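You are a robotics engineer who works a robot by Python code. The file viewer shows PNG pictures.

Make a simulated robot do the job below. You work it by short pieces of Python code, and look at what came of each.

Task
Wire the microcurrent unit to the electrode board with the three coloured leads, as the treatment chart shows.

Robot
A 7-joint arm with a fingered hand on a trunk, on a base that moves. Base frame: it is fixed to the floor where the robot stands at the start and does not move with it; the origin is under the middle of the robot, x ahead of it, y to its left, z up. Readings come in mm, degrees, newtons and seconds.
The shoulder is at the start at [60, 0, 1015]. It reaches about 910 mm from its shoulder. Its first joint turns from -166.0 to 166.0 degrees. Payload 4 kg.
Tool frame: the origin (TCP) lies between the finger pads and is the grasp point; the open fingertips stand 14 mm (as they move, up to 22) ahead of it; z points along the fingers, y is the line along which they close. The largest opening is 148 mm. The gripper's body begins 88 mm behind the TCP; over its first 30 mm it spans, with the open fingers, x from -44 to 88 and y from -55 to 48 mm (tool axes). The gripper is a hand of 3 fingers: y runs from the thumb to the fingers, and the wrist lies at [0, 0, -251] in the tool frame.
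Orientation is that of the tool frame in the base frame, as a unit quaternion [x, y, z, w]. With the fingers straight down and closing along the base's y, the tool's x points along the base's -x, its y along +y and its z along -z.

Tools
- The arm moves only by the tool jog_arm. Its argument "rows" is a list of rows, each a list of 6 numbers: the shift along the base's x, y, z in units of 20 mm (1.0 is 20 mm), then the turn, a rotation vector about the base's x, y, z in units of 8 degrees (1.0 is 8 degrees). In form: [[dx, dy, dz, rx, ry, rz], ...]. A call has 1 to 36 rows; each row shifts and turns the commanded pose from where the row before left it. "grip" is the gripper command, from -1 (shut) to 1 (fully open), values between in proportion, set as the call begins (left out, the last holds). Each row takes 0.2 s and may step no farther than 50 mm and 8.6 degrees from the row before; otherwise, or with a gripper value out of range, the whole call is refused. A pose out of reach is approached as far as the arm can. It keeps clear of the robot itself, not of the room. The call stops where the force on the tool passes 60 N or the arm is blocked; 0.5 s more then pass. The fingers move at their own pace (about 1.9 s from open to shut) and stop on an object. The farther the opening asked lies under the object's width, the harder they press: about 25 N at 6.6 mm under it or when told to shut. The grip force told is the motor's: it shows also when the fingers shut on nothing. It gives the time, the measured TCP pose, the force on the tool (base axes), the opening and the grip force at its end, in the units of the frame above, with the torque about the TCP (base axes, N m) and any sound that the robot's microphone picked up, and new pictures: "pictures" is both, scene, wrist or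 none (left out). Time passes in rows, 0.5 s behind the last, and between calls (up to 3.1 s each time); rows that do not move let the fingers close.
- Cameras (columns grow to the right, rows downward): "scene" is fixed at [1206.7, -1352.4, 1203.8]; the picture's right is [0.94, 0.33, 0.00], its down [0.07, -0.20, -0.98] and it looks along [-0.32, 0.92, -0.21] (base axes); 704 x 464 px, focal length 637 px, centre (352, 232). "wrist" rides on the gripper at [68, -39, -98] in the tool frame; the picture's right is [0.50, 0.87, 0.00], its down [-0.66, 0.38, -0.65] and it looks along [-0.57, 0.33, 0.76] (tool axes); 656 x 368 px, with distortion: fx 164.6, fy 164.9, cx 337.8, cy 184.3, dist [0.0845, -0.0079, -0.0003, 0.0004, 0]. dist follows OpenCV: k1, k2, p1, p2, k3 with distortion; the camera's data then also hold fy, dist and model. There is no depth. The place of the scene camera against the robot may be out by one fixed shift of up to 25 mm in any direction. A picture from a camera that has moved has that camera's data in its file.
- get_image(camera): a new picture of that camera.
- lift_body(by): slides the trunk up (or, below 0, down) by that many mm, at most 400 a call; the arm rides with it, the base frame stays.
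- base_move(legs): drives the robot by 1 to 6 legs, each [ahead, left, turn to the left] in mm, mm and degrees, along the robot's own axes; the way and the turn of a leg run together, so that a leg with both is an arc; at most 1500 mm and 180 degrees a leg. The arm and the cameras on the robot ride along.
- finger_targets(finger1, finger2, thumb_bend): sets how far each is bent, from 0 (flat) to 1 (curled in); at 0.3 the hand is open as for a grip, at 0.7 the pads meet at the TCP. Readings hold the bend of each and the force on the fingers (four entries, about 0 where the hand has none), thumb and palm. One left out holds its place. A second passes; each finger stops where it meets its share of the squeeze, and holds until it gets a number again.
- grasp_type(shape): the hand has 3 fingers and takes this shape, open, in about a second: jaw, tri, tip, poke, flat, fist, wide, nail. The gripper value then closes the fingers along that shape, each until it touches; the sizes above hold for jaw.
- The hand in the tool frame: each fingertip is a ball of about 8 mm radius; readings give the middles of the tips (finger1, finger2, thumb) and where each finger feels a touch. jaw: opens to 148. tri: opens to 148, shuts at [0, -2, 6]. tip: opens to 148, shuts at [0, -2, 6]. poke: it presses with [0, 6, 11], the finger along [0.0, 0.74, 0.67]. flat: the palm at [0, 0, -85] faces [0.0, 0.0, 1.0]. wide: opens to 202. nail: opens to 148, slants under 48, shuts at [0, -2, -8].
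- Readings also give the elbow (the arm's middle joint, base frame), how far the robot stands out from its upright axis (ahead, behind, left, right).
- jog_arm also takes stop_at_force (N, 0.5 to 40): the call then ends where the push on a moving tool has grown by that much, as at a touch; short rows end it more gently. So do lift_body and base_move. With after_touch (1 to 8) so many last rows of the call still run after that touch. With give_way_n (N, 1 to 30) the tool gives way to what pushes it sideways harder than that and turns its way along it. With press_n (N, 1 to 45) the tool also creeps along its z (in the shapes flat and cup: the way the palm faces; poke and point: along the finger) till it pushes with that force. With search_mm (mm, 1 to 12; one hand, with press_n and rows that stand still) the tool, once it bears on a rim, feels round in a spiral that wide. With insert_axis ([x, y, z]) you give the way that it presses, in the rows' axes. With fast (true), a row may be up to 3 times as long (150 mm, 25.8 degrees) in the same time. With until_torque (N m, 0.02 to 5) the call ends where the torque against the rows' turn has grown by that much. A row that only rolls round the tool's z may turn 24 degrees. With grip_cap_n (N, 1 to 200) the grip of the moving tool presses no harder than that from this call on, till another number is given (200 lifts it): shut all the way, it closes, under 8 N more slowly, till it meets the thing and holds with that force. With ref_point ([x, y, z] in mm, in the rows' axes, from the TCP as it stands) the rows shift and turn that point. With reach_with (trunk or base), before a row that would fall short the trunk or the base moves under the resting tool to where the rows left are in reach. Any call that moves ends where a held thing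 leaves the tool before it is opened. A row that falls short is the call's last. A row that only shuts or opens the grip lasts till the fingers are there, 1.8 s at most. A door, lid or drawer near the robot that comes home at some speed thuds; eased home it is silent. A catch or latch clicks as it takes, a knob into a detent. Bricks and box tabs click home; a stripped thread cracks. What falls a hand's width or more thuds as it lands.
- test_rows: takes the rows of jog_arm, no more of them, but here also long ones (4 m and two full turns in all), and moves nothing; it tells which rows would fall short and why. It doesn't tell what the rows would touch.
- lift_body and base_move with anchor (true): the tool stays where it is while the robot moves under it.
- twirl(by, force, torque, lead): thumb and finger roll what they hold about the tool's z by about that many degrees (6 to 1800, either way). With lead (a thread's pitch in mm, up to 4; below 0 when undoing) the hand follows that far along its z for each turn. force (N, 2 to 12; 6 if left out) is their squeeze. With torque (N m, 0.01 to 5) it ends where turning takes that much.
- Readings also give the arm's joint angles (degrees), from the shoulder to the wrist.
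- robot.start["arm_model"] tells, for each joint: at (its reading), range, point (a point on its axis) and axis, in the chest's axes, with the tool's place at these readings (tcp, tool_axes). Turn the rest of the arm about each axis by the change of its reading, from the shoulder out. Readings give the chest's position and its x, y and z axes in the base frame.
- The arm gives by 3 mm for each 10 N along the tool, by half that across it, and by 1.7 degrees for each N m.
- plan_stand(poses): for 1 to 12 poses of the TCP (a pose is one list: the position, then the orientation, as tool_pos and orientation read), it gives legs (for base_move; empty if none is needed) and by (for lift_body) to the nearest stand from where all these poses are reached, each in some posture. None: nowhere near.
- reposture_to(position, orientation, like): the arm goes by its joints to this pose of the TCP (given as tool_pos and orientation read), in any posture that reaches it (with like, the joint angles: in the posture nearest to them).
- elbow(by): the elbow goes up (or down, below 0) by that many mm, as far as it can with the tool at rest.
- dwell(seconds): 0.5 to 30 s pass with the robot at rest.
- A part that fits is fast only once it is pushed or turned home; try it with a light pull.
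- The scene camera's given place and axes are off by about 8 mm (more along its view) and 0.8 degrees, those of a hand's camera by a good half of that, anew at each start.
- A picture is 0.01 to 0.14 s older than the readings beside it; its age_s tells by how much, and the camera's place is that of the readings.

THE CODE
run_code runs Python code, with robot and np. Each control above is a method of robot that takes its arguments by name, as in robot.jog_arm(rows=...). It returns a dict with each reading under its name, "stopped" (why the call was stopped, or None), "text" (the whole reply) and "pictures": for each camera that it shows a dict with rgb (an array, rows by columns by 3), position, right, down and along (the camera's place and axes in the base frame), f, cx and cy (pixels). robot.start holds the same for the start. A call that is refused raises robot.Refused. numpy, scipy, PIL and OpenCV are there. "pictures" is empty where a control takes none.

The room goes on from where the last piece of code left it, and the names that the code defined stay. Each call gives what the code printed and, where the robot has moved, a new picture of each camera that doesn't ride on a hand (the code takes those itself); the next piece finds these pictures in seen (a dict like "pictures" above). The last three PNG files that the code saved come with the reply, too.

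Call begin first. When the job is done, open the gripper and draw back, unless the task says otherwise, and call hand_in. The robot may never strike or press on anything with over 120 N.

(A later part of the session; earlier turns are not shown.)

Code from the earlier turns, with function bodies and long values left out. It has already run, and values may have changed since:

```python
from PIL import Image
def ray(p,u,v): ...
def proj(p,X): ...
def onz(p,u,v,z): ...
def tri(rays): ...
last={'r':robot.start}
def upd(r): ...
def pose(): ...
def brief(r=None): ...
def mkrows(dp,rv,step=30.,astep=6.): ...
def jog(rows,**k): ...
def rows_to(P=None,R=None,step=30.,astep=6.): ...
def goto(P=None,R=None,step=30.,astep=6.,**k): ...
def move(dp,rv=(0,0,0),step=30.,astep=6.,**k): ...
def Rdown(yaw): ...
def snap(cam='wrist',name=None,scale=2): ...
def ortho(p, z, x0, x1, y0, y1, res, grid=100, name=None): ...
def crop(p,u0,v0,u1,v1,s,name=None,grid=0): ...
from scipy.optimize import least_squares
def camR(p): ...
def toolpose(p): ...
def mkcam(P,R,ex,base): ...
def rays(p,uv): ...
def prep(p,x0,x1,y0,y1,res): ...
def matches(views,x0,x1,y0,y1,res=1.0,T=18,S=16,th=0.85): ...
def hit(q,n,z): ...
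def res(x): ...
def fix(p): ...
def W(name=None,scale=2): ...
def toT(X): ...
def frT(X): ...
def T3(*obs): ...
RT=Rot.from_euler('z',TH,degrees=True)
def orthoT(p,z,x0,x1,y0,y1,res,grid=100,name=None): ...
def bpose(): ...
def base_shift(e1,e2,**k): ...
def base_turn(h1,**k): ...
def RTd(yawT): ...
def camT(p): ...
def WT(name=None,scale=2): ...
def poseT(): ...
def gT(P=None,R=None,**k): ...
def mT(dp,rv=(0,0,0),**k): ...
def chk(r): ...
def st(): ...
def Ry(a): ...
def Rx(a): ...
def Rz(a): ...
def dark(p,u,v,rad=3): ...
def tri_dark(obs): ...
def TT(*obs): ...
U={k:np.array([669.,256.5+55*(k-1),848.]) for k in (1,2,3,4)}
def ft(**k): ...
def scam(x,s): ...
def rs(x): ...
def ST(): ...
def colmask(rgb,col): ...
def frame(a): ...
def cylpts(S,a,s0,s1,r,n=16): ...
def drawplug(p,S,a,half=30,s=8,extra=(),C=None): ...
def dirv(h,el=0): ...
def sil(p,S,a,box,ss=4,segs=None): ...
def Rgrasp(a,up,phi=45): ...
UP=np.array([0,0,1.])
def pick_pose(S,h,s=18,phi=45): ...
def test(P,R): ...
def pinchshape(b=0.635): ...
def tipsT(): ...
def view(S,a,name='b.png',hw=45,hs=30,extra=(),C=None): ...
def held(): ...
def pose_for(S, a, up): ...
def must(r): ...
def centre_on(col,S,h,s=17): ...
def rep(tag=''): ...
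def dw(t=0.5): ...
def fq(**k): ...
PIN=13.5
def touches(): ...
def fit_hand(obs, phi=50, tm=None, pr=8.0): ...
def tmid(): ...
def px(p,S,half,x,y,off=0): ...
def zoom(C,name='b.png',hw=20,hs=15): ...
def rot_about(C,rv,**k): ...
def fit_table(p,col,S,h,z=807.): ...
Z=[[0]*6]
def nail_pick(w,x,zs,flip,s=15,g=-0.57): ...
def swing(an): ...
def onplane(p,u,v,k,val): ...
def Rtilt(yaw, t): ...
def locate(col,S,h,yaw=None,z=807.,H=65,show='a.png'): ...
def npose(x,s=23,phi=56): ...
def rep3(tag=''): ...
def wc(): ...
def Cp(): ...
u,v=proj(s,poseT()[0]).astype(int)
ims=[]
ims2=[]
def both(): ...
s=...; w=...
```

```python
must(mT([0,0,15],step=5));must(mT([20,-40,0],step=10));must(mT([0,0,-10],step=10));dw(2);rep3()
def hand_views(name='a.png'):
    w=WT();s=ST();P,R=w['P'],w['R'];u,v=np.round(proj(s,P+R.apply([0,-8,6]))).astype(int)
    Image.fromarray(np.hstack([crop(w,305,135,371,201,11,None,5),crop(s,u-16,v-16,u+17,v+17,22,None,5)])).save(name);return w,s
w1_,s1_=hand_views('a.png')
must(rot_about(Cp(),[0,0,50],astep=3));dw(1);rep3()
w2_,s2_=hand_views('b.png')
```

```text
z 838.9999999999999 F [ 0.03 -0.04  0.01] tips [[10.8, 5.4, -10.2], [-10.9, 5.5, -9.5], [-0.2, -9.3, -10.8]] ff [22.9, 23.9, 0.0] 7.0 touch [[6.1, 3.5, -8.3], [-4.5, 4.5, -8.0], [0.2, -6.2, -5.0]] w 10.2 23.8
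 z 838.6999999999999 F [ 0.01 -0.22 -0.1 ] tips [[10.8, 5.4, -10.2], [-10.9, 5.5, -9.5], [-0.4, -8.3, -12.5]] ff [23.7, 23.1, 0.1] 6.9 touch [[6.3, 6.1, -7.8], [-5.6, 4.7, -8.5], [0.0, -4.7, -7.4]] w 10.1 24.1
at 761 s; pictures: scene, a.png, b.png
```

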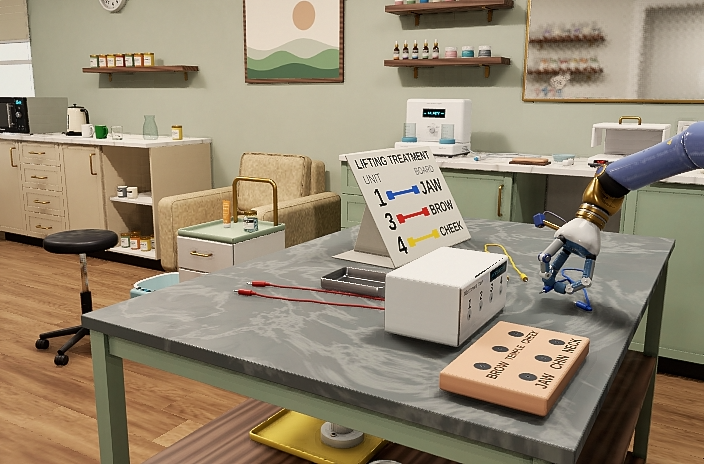

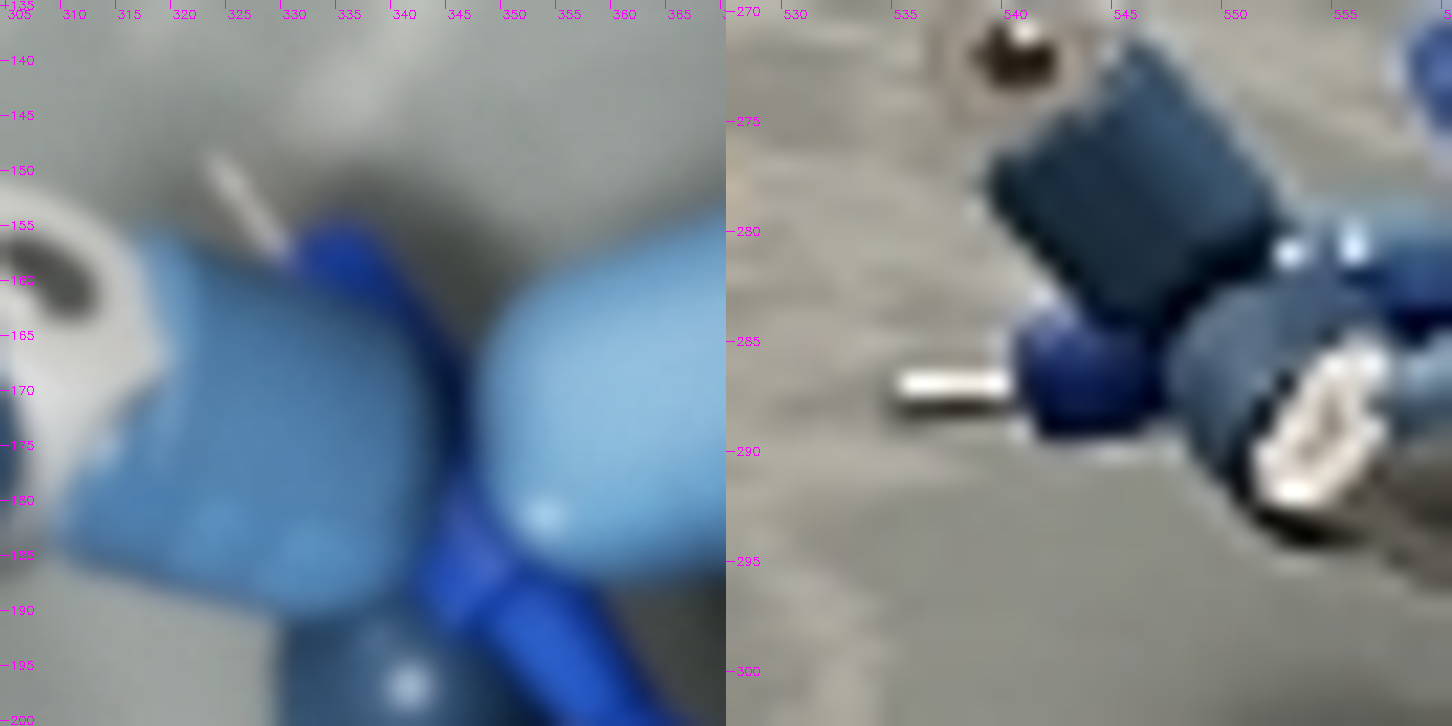

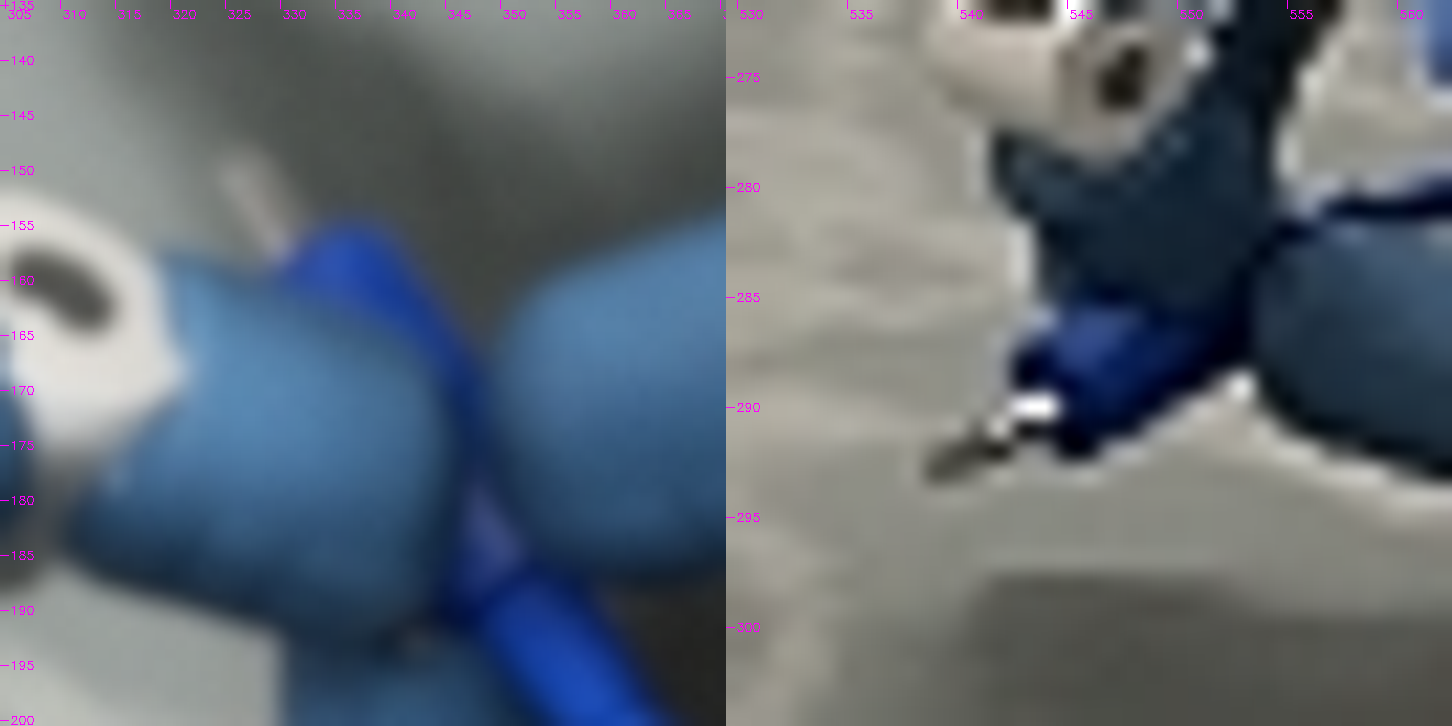

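```python
St,at=fit_hand([(w2_,w2_,-PIN,326,149.5),(w2_,w2_,28,350,187.5),(s2_,w2_,-PIN,538.7,293),(s2_,w2_,0,544.3,289.8),(s1_,w1_,-PIN,535,287.4),(s1_,w1_,0,541.3,286.8)],phi=45,pr=30)
jog(Z*6,grip=-1,grip_cap_n=14);rep3()
must(rot_about(Cp(),[0,0,-50],astep=3));must(mT([0,-40,10],step=10));must(mT([0,40,0],step=10));dw(1);rep3()
w1_,s1_=hand_views('a.png')
```

```text
S [  0.4  -10.54   9.92] phi,yaw [30.48 -1.45] sd [0.54 0.38 0.65 1.54 1.32] rms 0.91 shift [ 0.32  0.01 -0.21 -0.92  0.07  0.97]
 z 838.6999999999999 F [-0.1   0.06 -0.11] tips [[11.8, 4.1, -10.0], [-11.0, 4.0, -9.9], [-0.4, -8.3, -12.5]] ff [9.9, 10.6, 0.0] 3.3 touch [[5.3, 4.1, -8.6], [-5.7, 4.1, -8.9], [0.1, -5.7, -7.8]] w 11.1 14.1
 z 848.5999999999999 F [ 0.25 -0.01  0.03] tips [[11.3, 3.9, -9.6], [-11.0, 4.0, -9.9], [0.0, -7.7, -11.5]] ff [10.9, 11.0, 0.0] 3.8 touch [[5.7, 4.2, -8.0], [-5.4, 3.4, -7.0], [0.8, -4.3, -7.2]] w 10.7 13.6
at 770 s; pictures: scene, a.png
```

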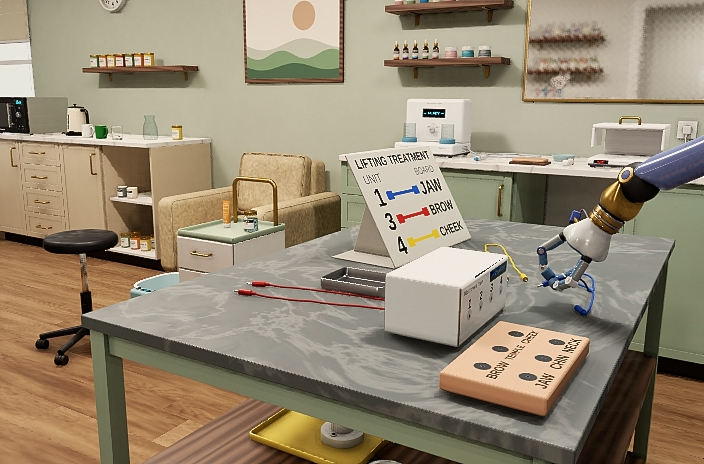

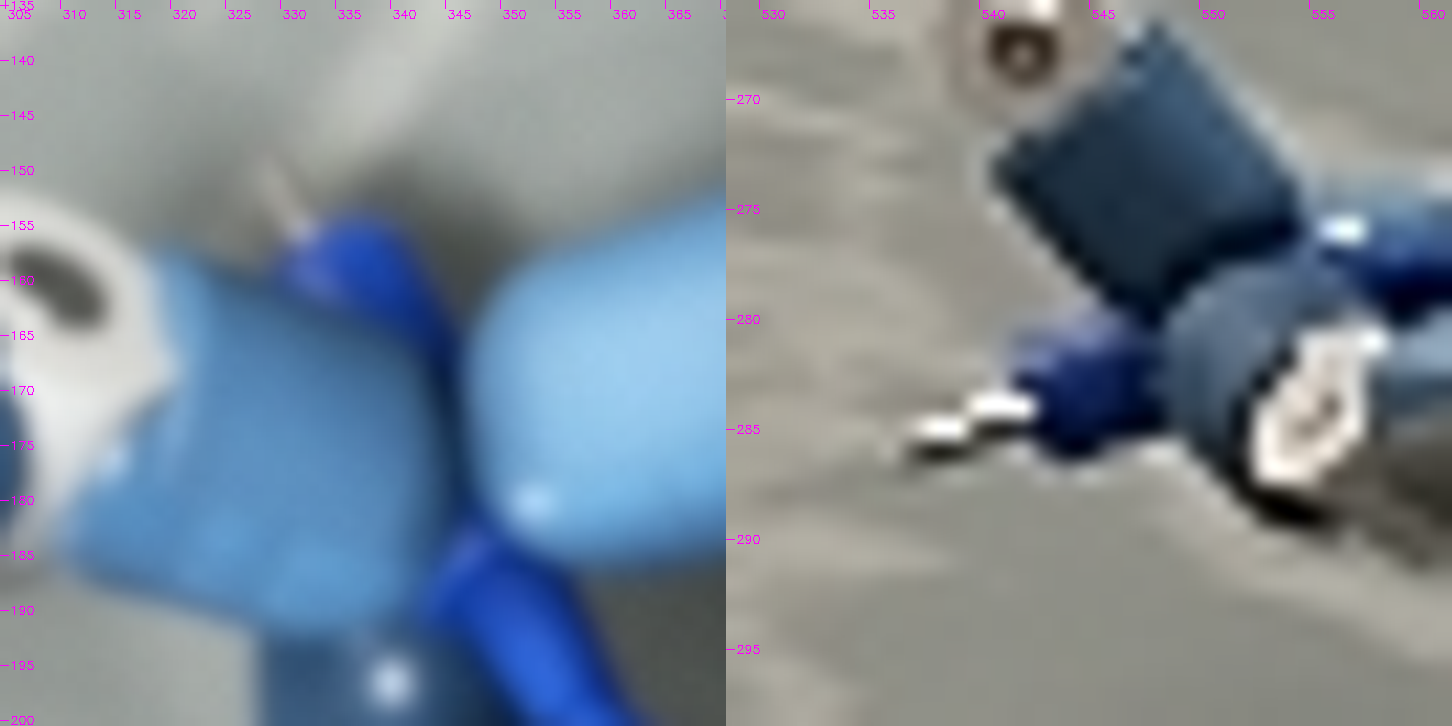

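```python
ims=[];ims2=[]
must(mT([-20,-20,-5],step=5))
for k in range(4):
    must(mT([0,-40,5],step=5));must(mT([0,40,-5],step=5));rep3(k);w,s=both()
Image.fromarray(np.vstack([np.hstack(ims),np.hstack(ims2)])).save('a.png')
```

```text
0 z 844.7999999999998 F [-0.66 -0.24  0.  ] tips [[11.3, 3.9, -9.6], [-11.0, 4.0, -9.9], [-0.6, -8.4, -11.3]] ff [13.3, 13.4, 0.0] 1.7 touch [[5.9, 4.1, -8.4], [-6.2, 3.9, -9.2], [0.4, -5.0, -7.2]] w 10.3 14.2
1 z 844.1999999999999 F [0.15 0.24 0.7 ] tips [[10.4, 5.6, -11.2], [-10.7, 4.2, -11.5], [-0.6, -9.3, -10.2]] ff [13.1, 14.0, 0.1] 1.4 touch [[5.8, 4.2, -10.5], [-6.2, 4.1, -8.3], [0.4, -6.1, -5.9]] w 10.9 14.4
2 z 844.7999999999998 F [-0.26  0.25 -1.  ] tips [[11.1, 5.1, -10.4], [-10.7, 4.2, -11.5], [0.0, -9.1, -10.4]] ff [13.6, 13.7, 0.1] 1.0 touch [[6.8, 3.4, -10.2], [-5.9, 4.1, -8.6], [-0.4, -5.0, -7.7]] w 11.0 14.3
3 z 844.1999999999999 F [-0.74 -0.36 -0.9 ] tips [[11.1, 5.1, -10.4], [-10.7, 4.2, -11.5], [0.0, -9.1, -10.4]] ff [13.3, 14.0, 0.0] 1.6 touch [[5.8, 4.8, -9.2], [-6.5, 3.6, -8.6], [0.2, -6.1, -5.7]] w 10.9 13.9
at 791 s; pictures: scene, a.png
```

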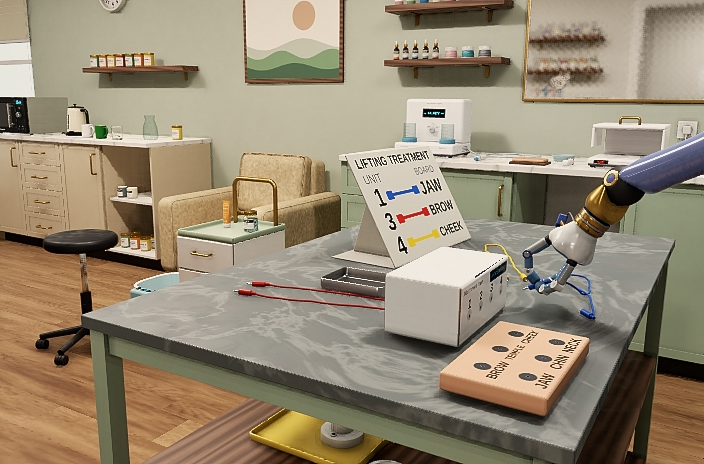

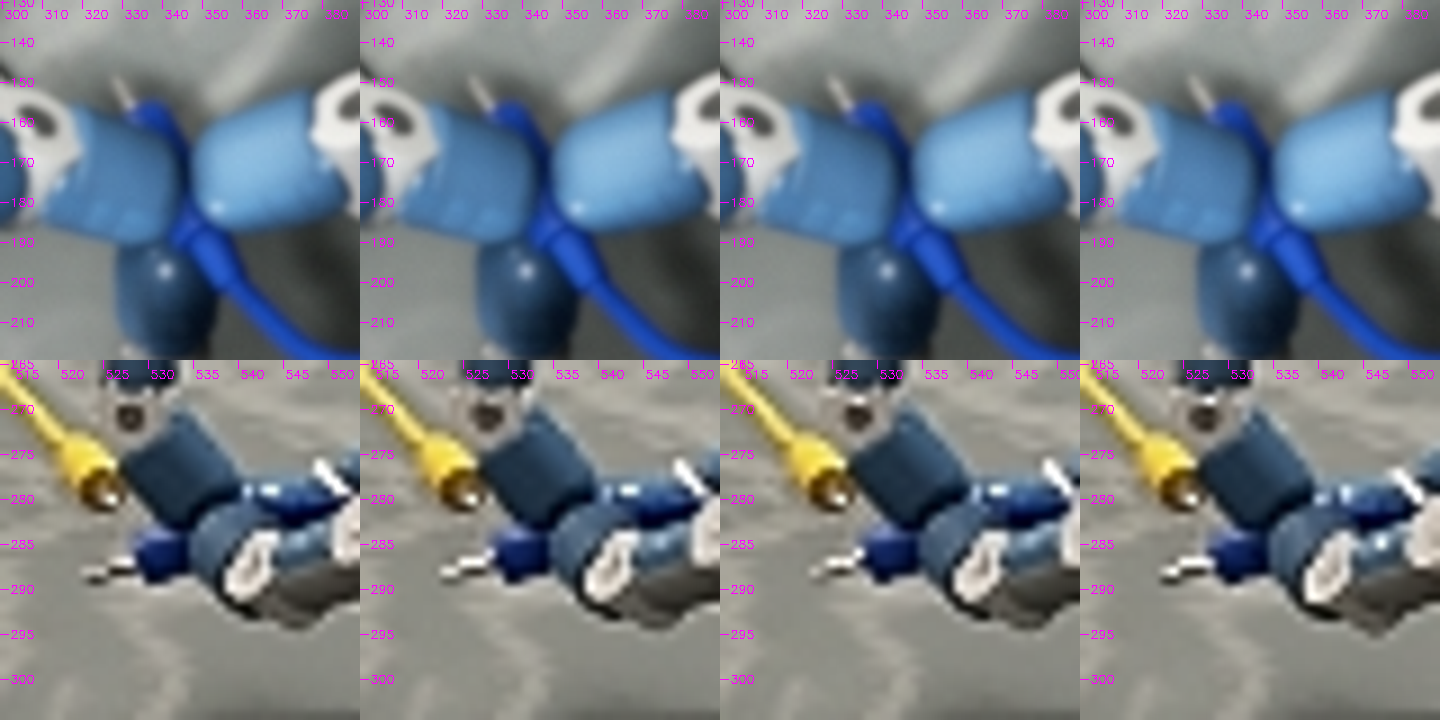

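```python
St=np.array([0.4,-9.3,10.5]);at=np.array([0,-0.5,0.866])
def tip_pose(T,a,up): return pose_for(np.array(T)-np.array(a)/np.linalg.norm(a)*PIN,a,up)
AU=dirv(180,-6)
P,R=tip_pose([705,505,875],AU,UP);test(P,R)
must(gT(P,R,step=6,astep=2));rep3();st()
must(base_shift(1290,300));rep3()
must(base_shift(1290,182));rep3();st()
P,R=tip_pose(U[1]+[16,0,6],AU,UP);must(gT(P,R,step=4,astep=2));dw();rep3();st()
w,s=view(*held(),'b.png',hw=36,hs=20,extra=[U[1]]);Image.fromarray(w['rgb']).resize((1312,736),Image.LANCZOS).save('a.png')
```

```text
every row is in reach
fingertips at the last pose, as now bent (base frame): [[1198.0, -80.0, 877.0], [1195.0, -102.0, 878.0], [1189.0, -89.0, 889.0]]
 z 875.9999999999999 F [-0.03  0.61  0.  ] tips [[11.1, 5.1, -10.4], [-10.7, 4.2, -11.5], [0.0, -9.1, -10.4]] ff [13.0, 13.1, 0.0] 1.6 touch [[6.7, 5.5, -10.5], [-5.8, 3.6, -9.5], [-0.1, -5.5, -5.7]] w 10.9 14.0
P [733.44 503.75 876.  ] z [-0.81 -0.01 -0.59] F [-0.03  0.61  0.  ] w 10.9 gf 14.0 J [-42.4, -5.1, -54.8, 128.3, -104.6, -7.4, -85.6]
   > touch: [[6.7, 5.5, -10.5], [-5.8, 3.6, -9.5], [-0.1, -5.5, -5.7]]
base (array([1290.88,  297.13]), np.float64(180.474316022272)) None [574.0, 318.0, 326.0, 305.0]
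 z 874.2999999999998 F [-0.71  0.46  0.4 ] tips [[11.1, 5.1, -10.4], [-10.7, 4.2, -11.5], [0.0, -9.1, -10.4]] ff [13.0, 13.2, 0.1] 1.6 touch [[6.3, 4.7, -9.8], [-6.3, 4.0, -8.8], [-0.9, -6.1, -6.9]] w 10.9 13.9
base (array([1288.33,  181.68]), np.float64(180.46870189021524)) None [574.0, 320.0, 328.0, 321.0]
 z 874.5999999999999 F [ 0.16 -0.27 -0.5 ] tips [[11.1, 5.1, -10.4], [-10.7, 4.2, -11.5], [0.0, -9.1, -10.4]] ff [13.4, 13.6, 0.0] 1.6 touch [[6.3, 5.6, -9.7], [-5.5, 3.9, -8.9], [-0.8, -6.1, -6.7]] w 10.9 13.8
P [730.85 256.71 874.6 ] z [-0.81 -0.   -0.59] F [ 0.16 -0.27 -0.5 ] w 10.9 gf 13.8 J [-42.3, -5.0, -54.7, 128.2, -104.8, -7.4, -85.3]
   > touch: [[6.3, 5.6, -9.7], [-5.5, 3.9, -8.9], [-0.8, -6.1, -6.7]]
 z 855.2999999999998 F [-0.13 -0.09  0.16] tips [[11.1, 5.1, -10.4], [-10.7, 4.2, -11.5], [0.0, -9.1, -10.4]] ff [13.3, 13.5, 0.0] 1.7 touch [[6.0, 4.8, -10.2], [-6.5, 4.3, -8.9], [-0.1, -6.7, -5.8]] w 10.9 13.9
P [711.79 255.93 855.3 ] z [-0.81  0.   -0.59] F [-0.13 -0.09  0.16] w 10.9 gf 13.9 J [-43.3, 3.3, -58.3, 127.3, -78.4, -13.5, -108.4]
   > touch: [[6.0, 4.8, -10.2], [-6.5, 4.3, -8.9], [-0.1, -6.7, -5.8]]
at 802 s; pictures: scene, b.png, a.png
```

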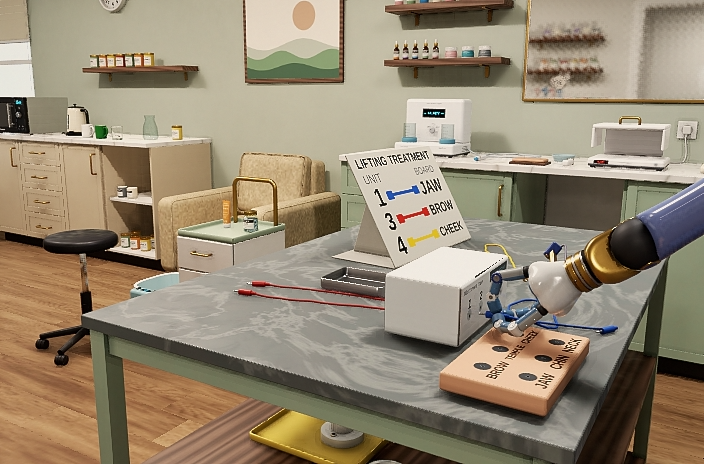

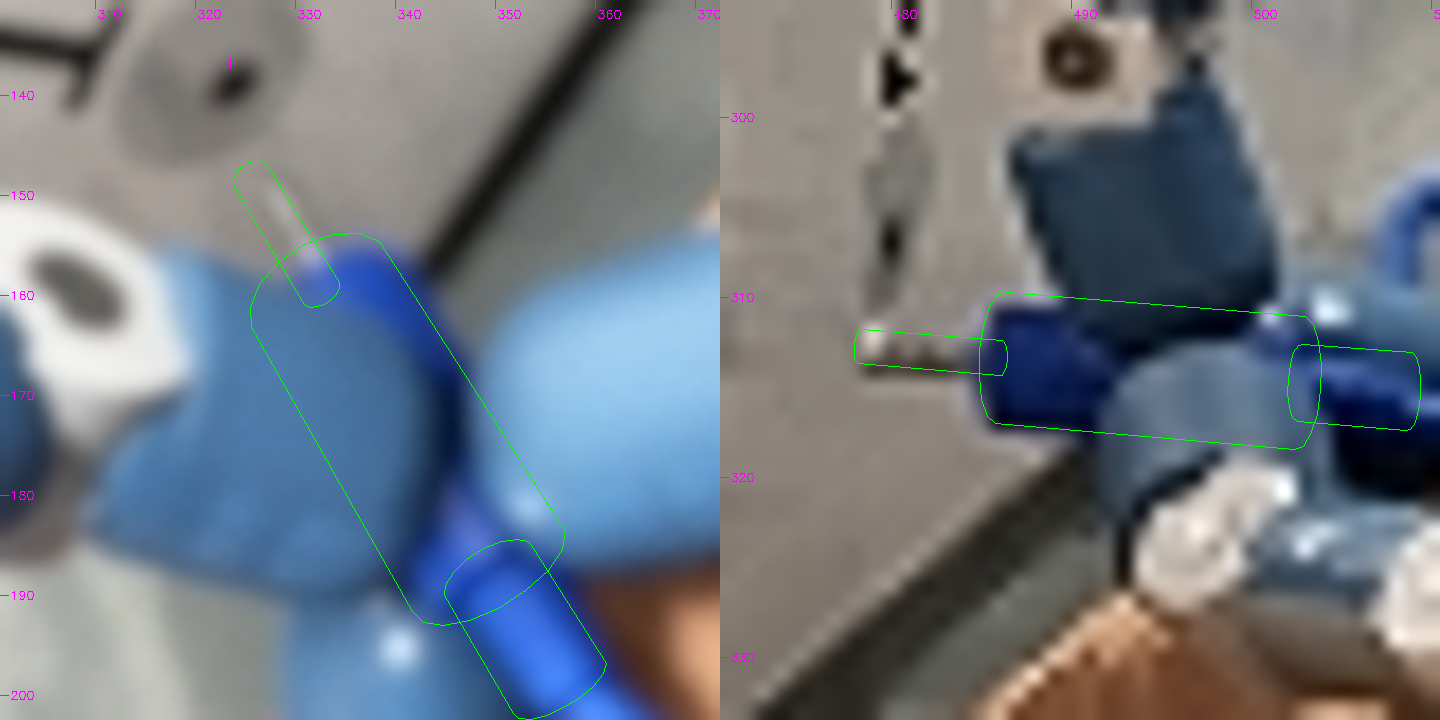

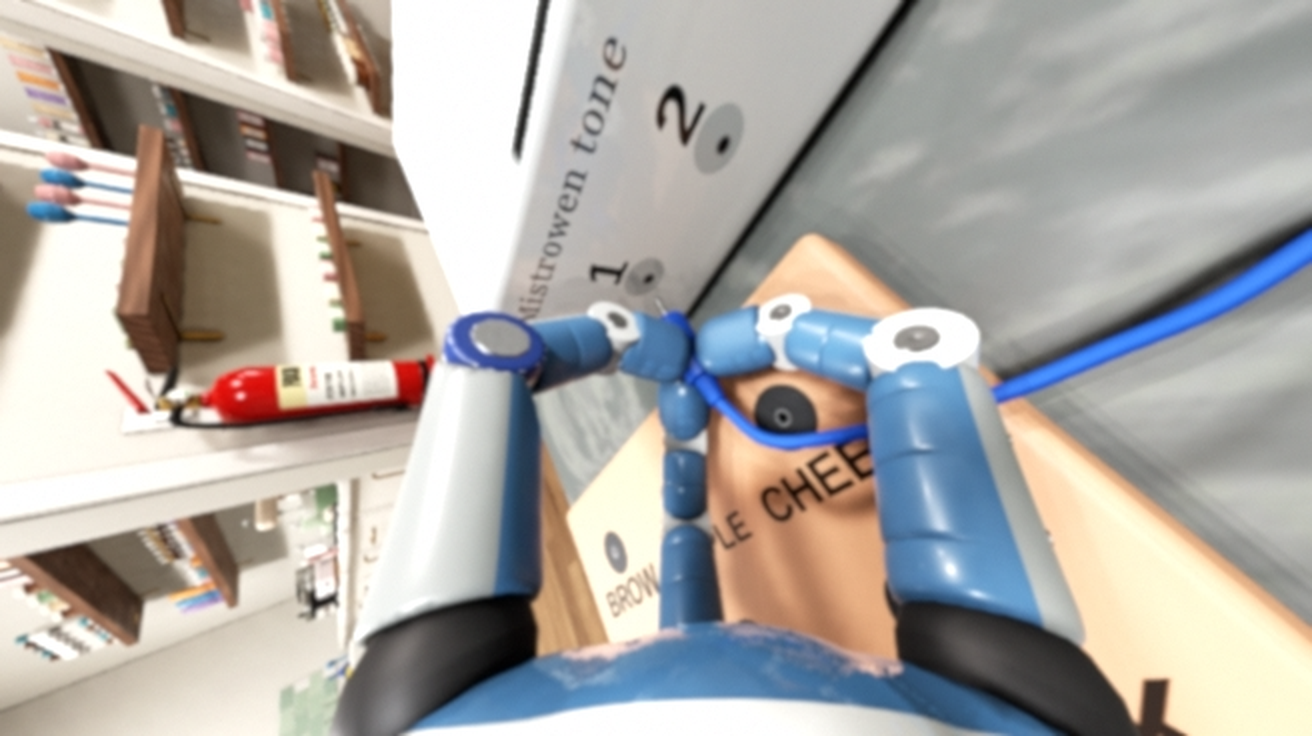

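```python
def reldiff(obs,X):
    # obs: (cam,(u,v) tip,(u,v) hole); X rough place
    A=np.zeros((3,3));b=np.zeros(3)
    o_=[]
    def f(x):
        o=[]
        for k,(c,t,h) in enumerate(obs):
            sh=x[6+3*k:9+3*k]
            o+=list(proj(c,x[:3]+sh)-t)+list(proj(c,x[:3]+x[3:6]+sh)-h)
        return np.r_[np.array(o)/0.4,x[6:]/1.5]
    s=least_squares(f,np.r_[X,0,0,0,np.zeros(3*len(obs))]);print('tip',s.x[:3],'D',s.x[3:6],'res',s.fun[:4*len(obs)]*0.4);return s.x[3:6]
HS={1:(469,315.5),2:(480,306.75),3:(490.75,298)}
hw_=dark(w,323.6,138.9);print(hw_)
D=reldiff([(w,(326.2,147.6),hw_),(s,(478.2,313),HS[1])],U[1])
must(mT(D+[4,0,0.3],step=2));dw(1);rep3()
w,s=zoom(U[1]+[4,0,0],hw=15,hs=12)
```

```text
(np.float64(323.9939883854251), np.float64(138.98740954870283))
tip [683.99 256.68 854.75] D [-14.39  -1.72  -7.37] res [ 0.12  0.07 -0.15 -0.08 -0.19 -0.22  0.2   0.25]
 z 847.4999999999999 F [0.02 0.16 0.23] tips [[11.1, 5.1, -10.4], [-10.7, 4.2, -11.5], [0.0, -9.1, -10.4]] ff [13.2, 13.4, 0.0] 1.5 touch [[5.7, 3.9, -10.6], [-5.8, 3.8, -8.2], [0.6, -6.1, -6.2]] w 10.9 13.8
at 808 s; pictures: scene, b.png
```

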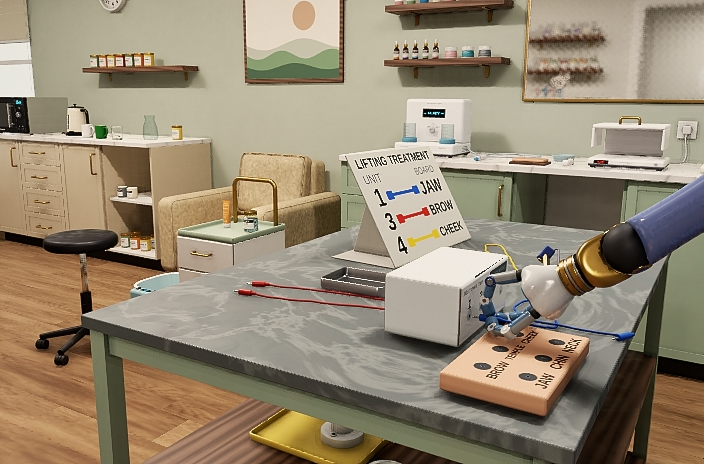

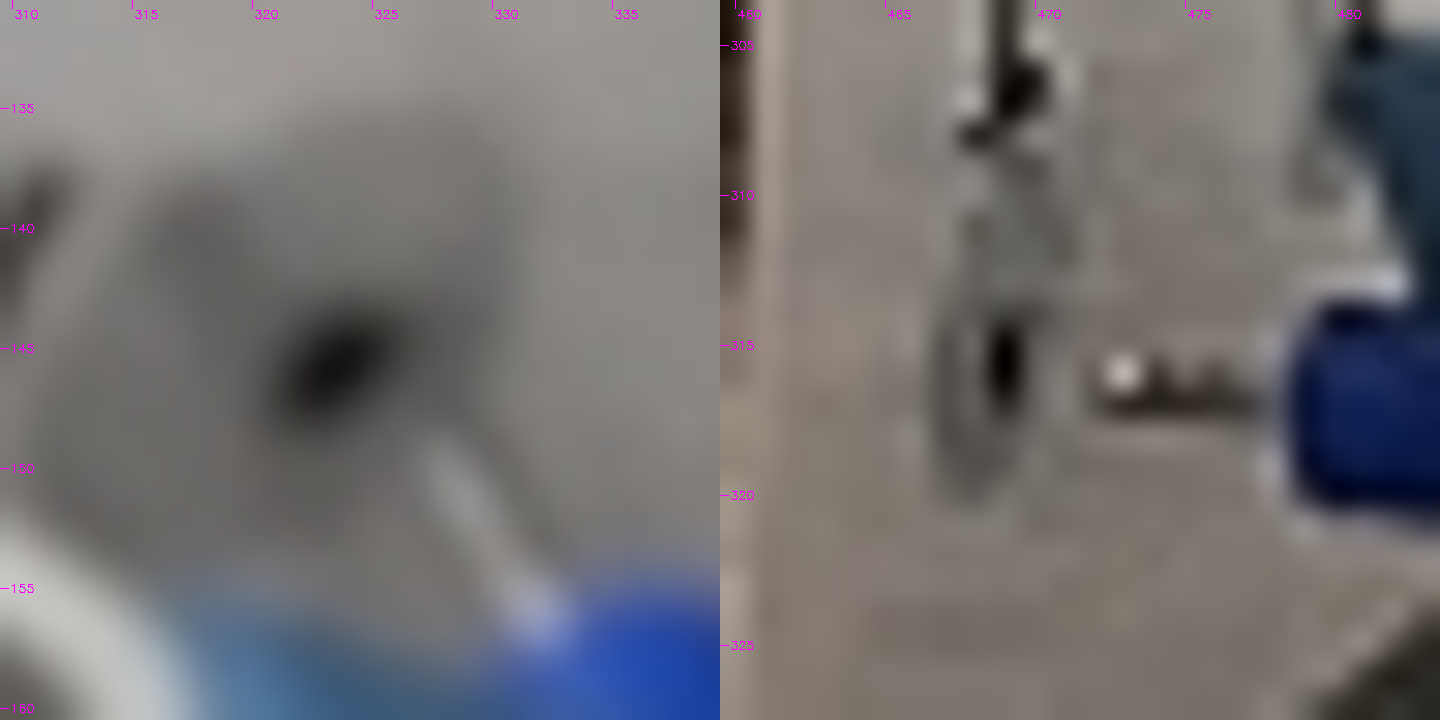

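```python
D=reldiff([(w,(327.5,147.8),dark(w,323.4,145.9)),(s,(472.0,316.5),HS[1])],U[1])
must(mT([0,D[1],D[2]],step=1));dw();w,s=zoom(U[1]+[4,0,0],'a.png',hw=15,hs=12);P0=poseT()[0]
r=mT([-10,0,0],step=0.5,stop_at_force=2.5);dw();rep3();print(poseT()[0]-P0)
w,s=zoom(U[1]+[4,0,0],hw=15,hs=12)
```

```text
tip [674.31 255.74 846.73] D [-4.21 -1.71  0.93] res [ 0.07  0.04 -0.1  -0.06 -0.11 -0.13  0.15  0.18]
   ! stopped in row 18: the force on the tool changed by as much as was asked; the commanded pose now lies on the row's line, as far along as the tool got
 z 848.2999999999998 F [0.73 0.74 0.25] tips [[11.1, 5.1, -10.4], [-10.7, 4.2, -11.5], [0.0, -9.1, -10.4]] ff [13.7, 13.1, 0.1] 1.7 touch [[6.2, 4.2, -8.9], [-5.9, 3.9, -10.2], [-0.3, -5.8, -6.0]] w 11.0 14.4
[-7.63  0.32 -0.6 ]
at 814 s; pictures: scene, a.png, b.png
```

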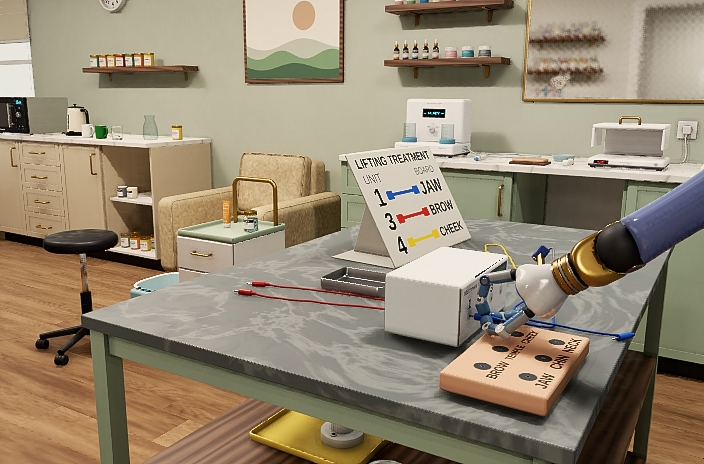

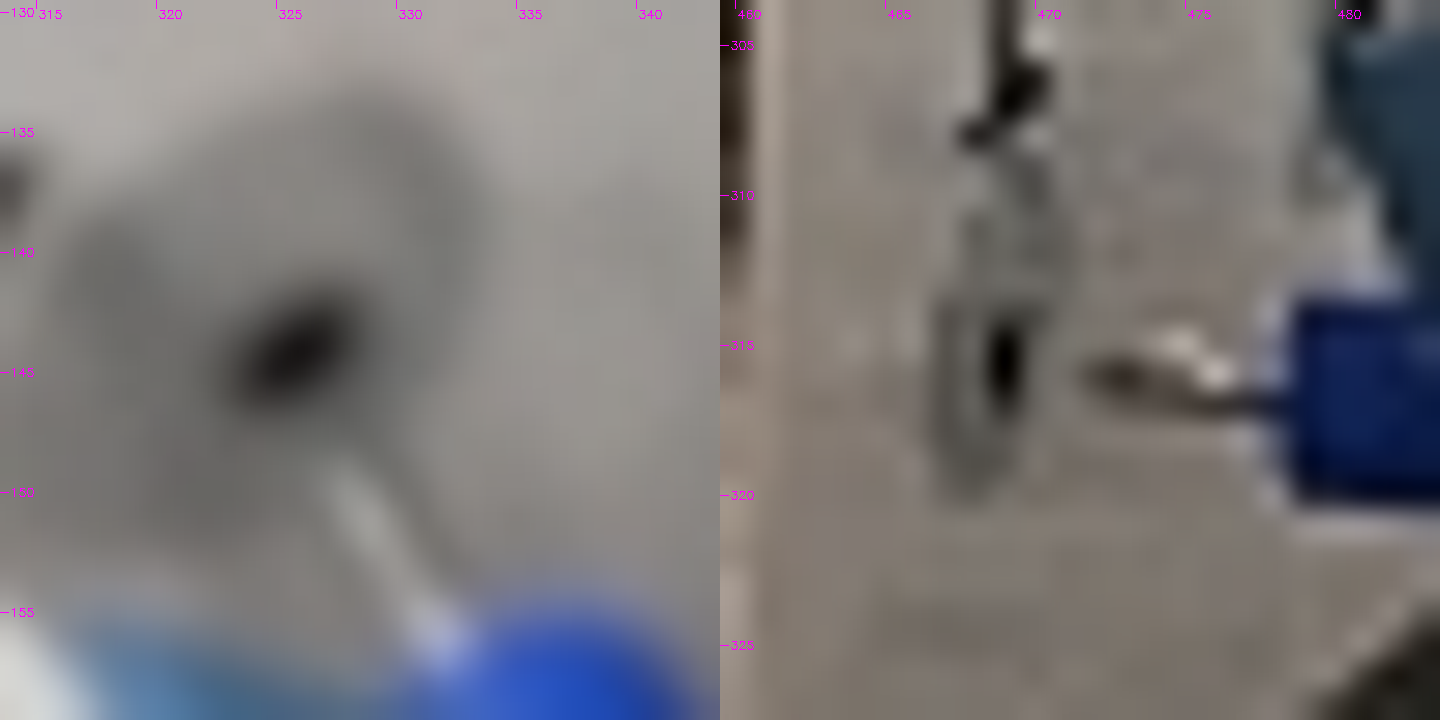

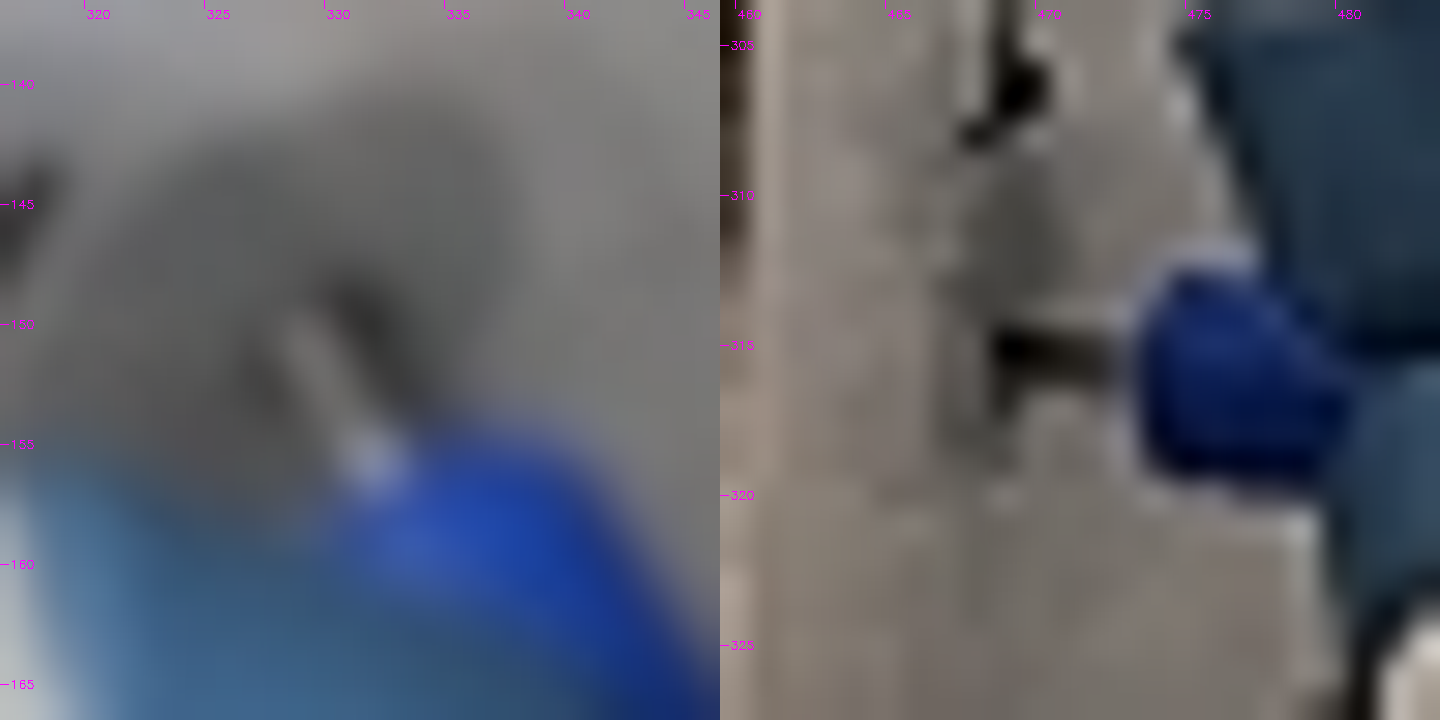

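```python
def snd():
    for l in last['r']['text'].split('\n'):
        if 'sound' in l or 'click' in l or 'heard' in l: print('   SOUND',l)
ims=[];ims2=[]
for k in range(4):
    r=jog(mkrows(RT.apply([-2,0,0]),[0,0,0],0.5)+Z*3,stop_at_force=10);snd();rep3(k);print('   ',poseT()[0]-P0,r['stopped'])
    w=WT();s=ST();ims.append(crop(w,315,135,355,175,9,None,5));ims2.append(crop(s,460,300,490,330,12,None,5))
    if r['stopped']: break
Image.fromarray(np.vstack([np.hstack(ims),np.hstack(ims2)])).save('a.png')
```

```text
0 z 849.5999999999999 F [ 2.59  1.4  -0.15] tips [[11.0, 4.7, -10.9], [-10.7, 4.2, -11.5], [0.0, -9.1, -10.4]] ff [13.7, 13.4, 0.1] 2.0 touch [[6.0, 4.3, -9.3], [-5.7, 5.0, -10.6], [-0.6, -5.7, -6.4]] w 11.3 13.9
    [-7.26 -0.01  0.7 ] None
1 z 849.5999999999999 F [ 6.16  0.09 -0.86] tips [[12.2, 6.5, -10.9], [-11.5, 4.5, -10.8], [0.0, -9.1, -10.4]] ff [15.1, 14.3, 0.0] 0.9 touch [[6.1, 4.9, -8.8], [-5.2, 5.3, -9.5], [-0.2, -4.3, -7.2]] w 11.8 14.1
    [-10.15   0.6    0.7 ] None
2 z 849.8999999999999 F [ 8.28  0.66 -0.79] tips [[12.2, 6.5, -10.9], [-9.8, 5.9, -11.3], [0.0, -9.1, -10.4]] ff [15.4, 14.8, 0.0] 0.6 touch [[5.8, 4.8, -8.7], [-4.7, 6.2, -9.3], [-0.2, -4.0, -6.7]] w 12.1 14.0
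    [-9.78 -0.65  1.  ] None
3 z 849.2999999999998 F [10.    0.76 -1.93] tips [[12.2, 6.5, -10.9], [-11.5, 5.6, -10.3], [0.1, -7.6, -12.5]] ff [12.5, 11.2, 0.0] 2.0 touch [[6.2, 4.9, -9.3], [-4.8, 4.4, -8.5], [1.0, -4.3, -7.4]] w 11.6 14.4
    [-13.     1.02   0.4 ] None
at 820 s; pictures: scene, a.png
```

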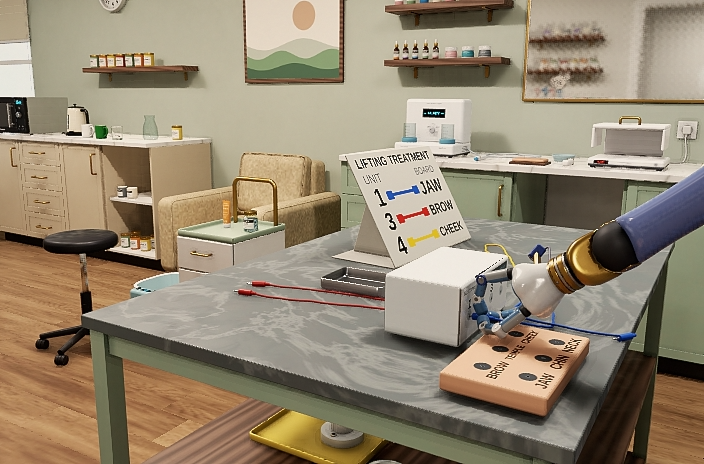

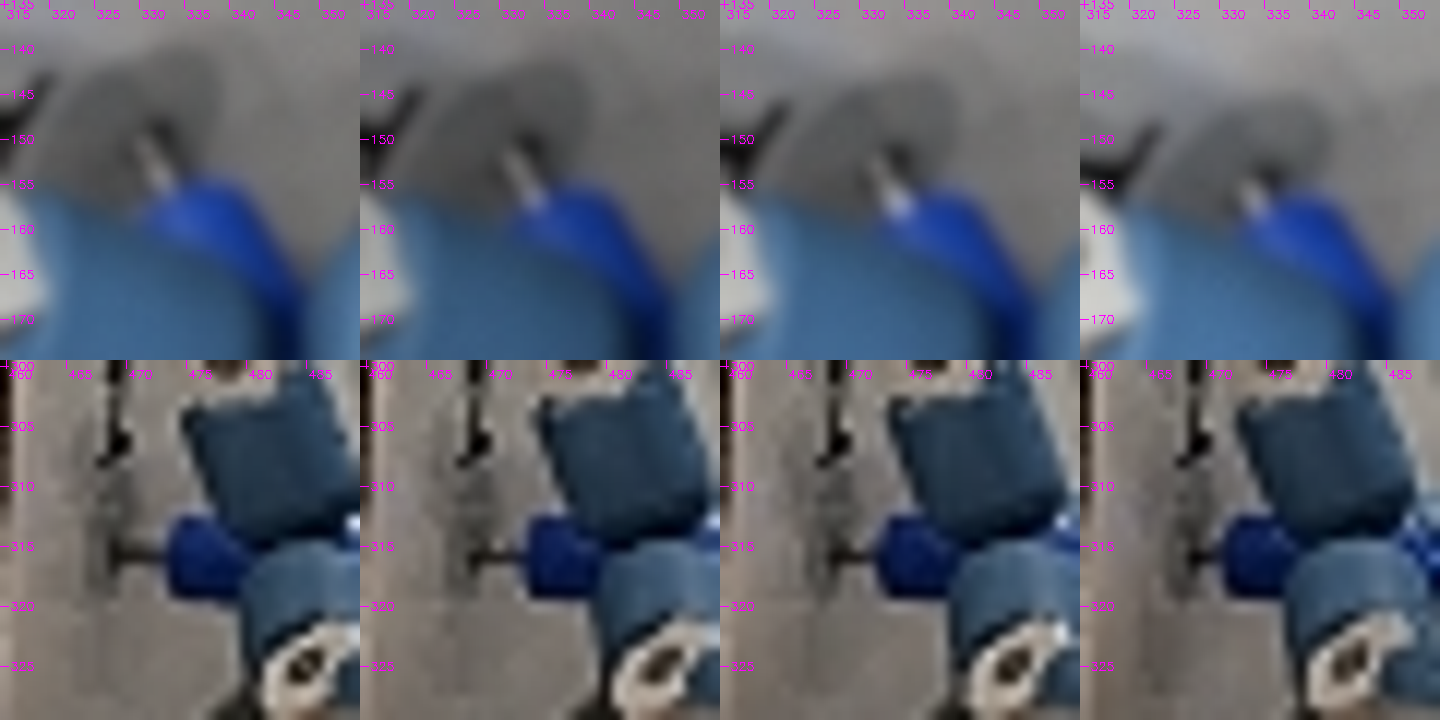

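```python
ims=[];ims2=[]
for k in range(4):
    r=jog(mkrows(RT.apply([-2,0,0]),[0,0,0],0.5)+Z*3,stop_at_force=10);snd();rep3(k);print('   ',poseT()[0]-P0,r['stopped'])
    w=WT();s=ST();ims.append(crop(w,320,140,360,180,9,None,5));ims2.append(crop(s,460,295,490,325,12,None,5))
    if r['stopped'] or RT.inv().apply(r['mean force'])[0]>15: break
Image.fromarray(np.vstack([np.hstack(ims),np.hstack(ims2)])).save('a.png')
```

```text
0 z 849.2999999999998 F [12.28  1.49 -1.31] tips [[12.2, 6.5, -10.9], [-11.5, 5.6, -10.3], [0.1, -7.6, -12.5]] ff [14.3, 13.1, 0.1] 3.5 touch [[6.4, 6.3, -9.1], [-5.7, 4.8, -8.6], [1.3, -3.1, -7.5]] w 11.7 14.0
    [-13.51   1.01   0.4 ] None
1 z 849.4999999999999 F [13.68  0.55 -1.94] tips [[12.2, 6.5, -10.9], [-9.8, 6.0, -10.7], [0.1, -7.6, -12.5]] ff [15.1, 14.3, 0.1] 3.0 touch [[7.1, 6.0, -7.5], [-5.3, 6.0, -7.9], [-0.2, -4.6, -5.8]] w 11.8 14.4
    [-15.15  -0.87   0.6 ] None
2 z 850.1999999999999 F [14.68  1.49 -2.04] tips [[12.7, 6.9, -10.6], [-9.8, 6.0, -10.7], [-0.3, -8.7, -11.3]] ff [15.8, 14.5, 0.1] 2.9 touch [[7.9, 5.4, -8.8], [-3.9, 5.9, -9.3], [0.0, -3.8, -4.3]] w 12.1 13.9
    [-16.34  -0.1    1.3 ] None
3 z 847.3999999999999 F [10.13 -0.9  -1.82] tips [[12.7, 6.9, -10.6], [-9.8, 6.0, -10.7], [-0.3, -8.7, -11.3]] ff [13.4, 13.4, 0.0] 3.2 touch [[7.1, 6.1, -8.1], [-5.4, 6.0, -9.2], [1.2, -4.4, -5.1]] w 12.3 14.0
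    [-19.86  -0.85  -1.5 ] None
at 827 s; pictures: scene, a.png
```

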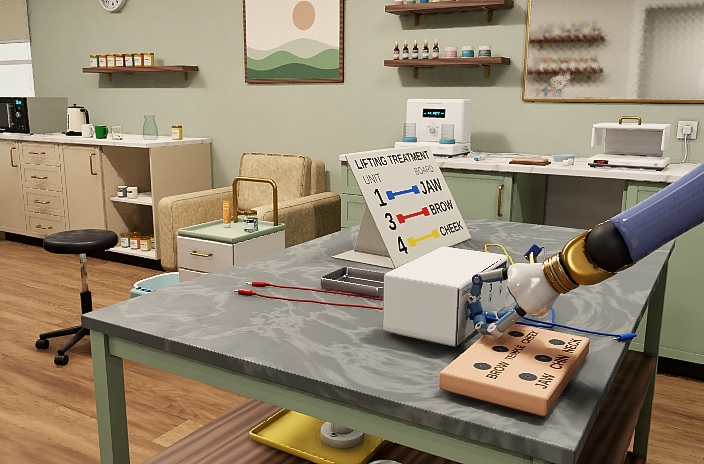

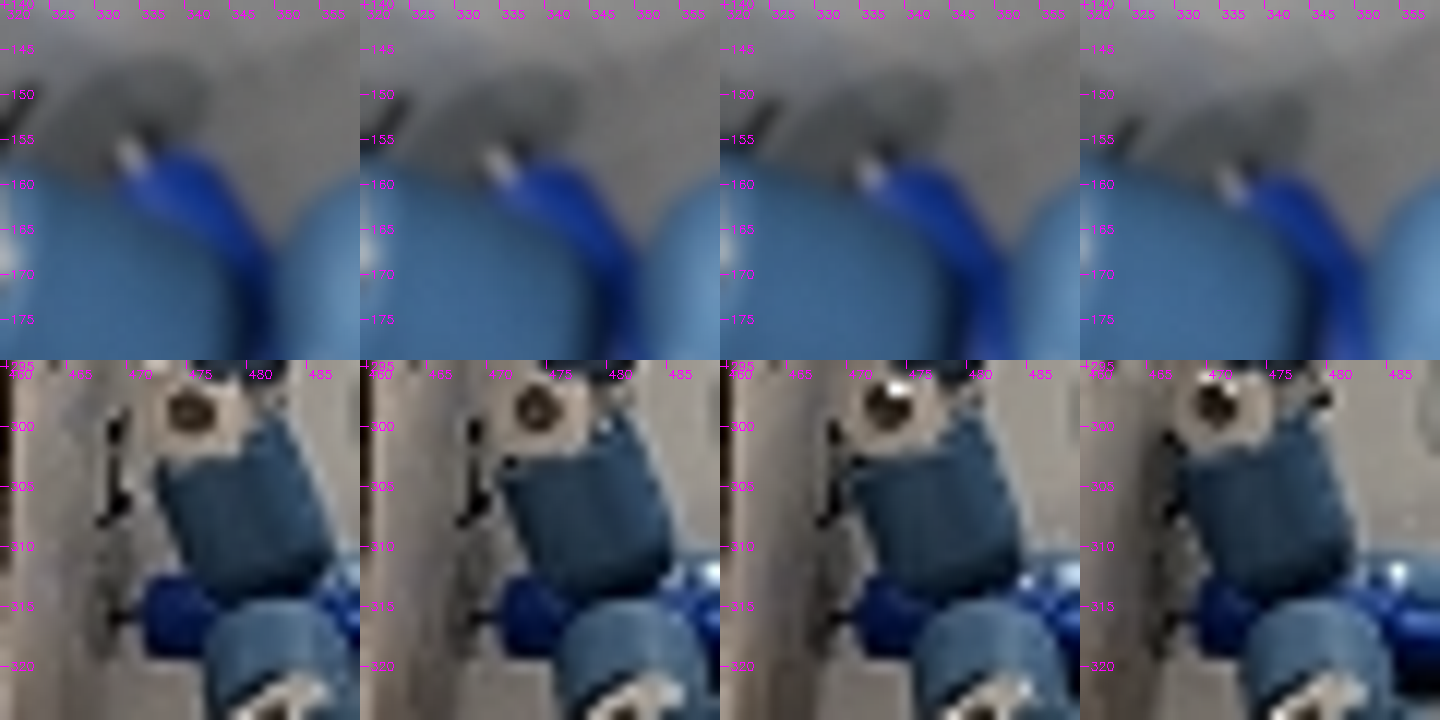

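```python
import inspect
dw(1);st()
w=WT();s=ST()
Image.fromarray(np.hstack([crop(w,296,118,356,178,12,None,5),crop(s,440,285,500,345,12,None,5)])).save('a.png')
Image.fromarray(s['rgb']).resize((1408,928),Image.BICUBIC).save('b.png')
Image.fromarray(w['rgb']).resize((1312,736),Image.BICUBIC).save('c.png')
print(held(),P0)
```

```text
P [681.56 251.96 847.3 ] z [-0.81  0.   -0.59] F [10.06 -0.65 -1.91] w 12.3 gf 14.4 J [-39.7, 12.2, -56.5, 122.1, -77.9, -19.0, -103.9]
   > touch: [[7.7, 6.4, -8.2], [-5.3, 6.1, -8.9], [1.2, -4.7, -5.1]]
(array([667.6 , 252.33, 848.64]), array([-0.99, -0.  , -0.11])) [701.42 252.8  848.9 ]
at 828 s; pictures: scene, a.png, b.png, c.png
```

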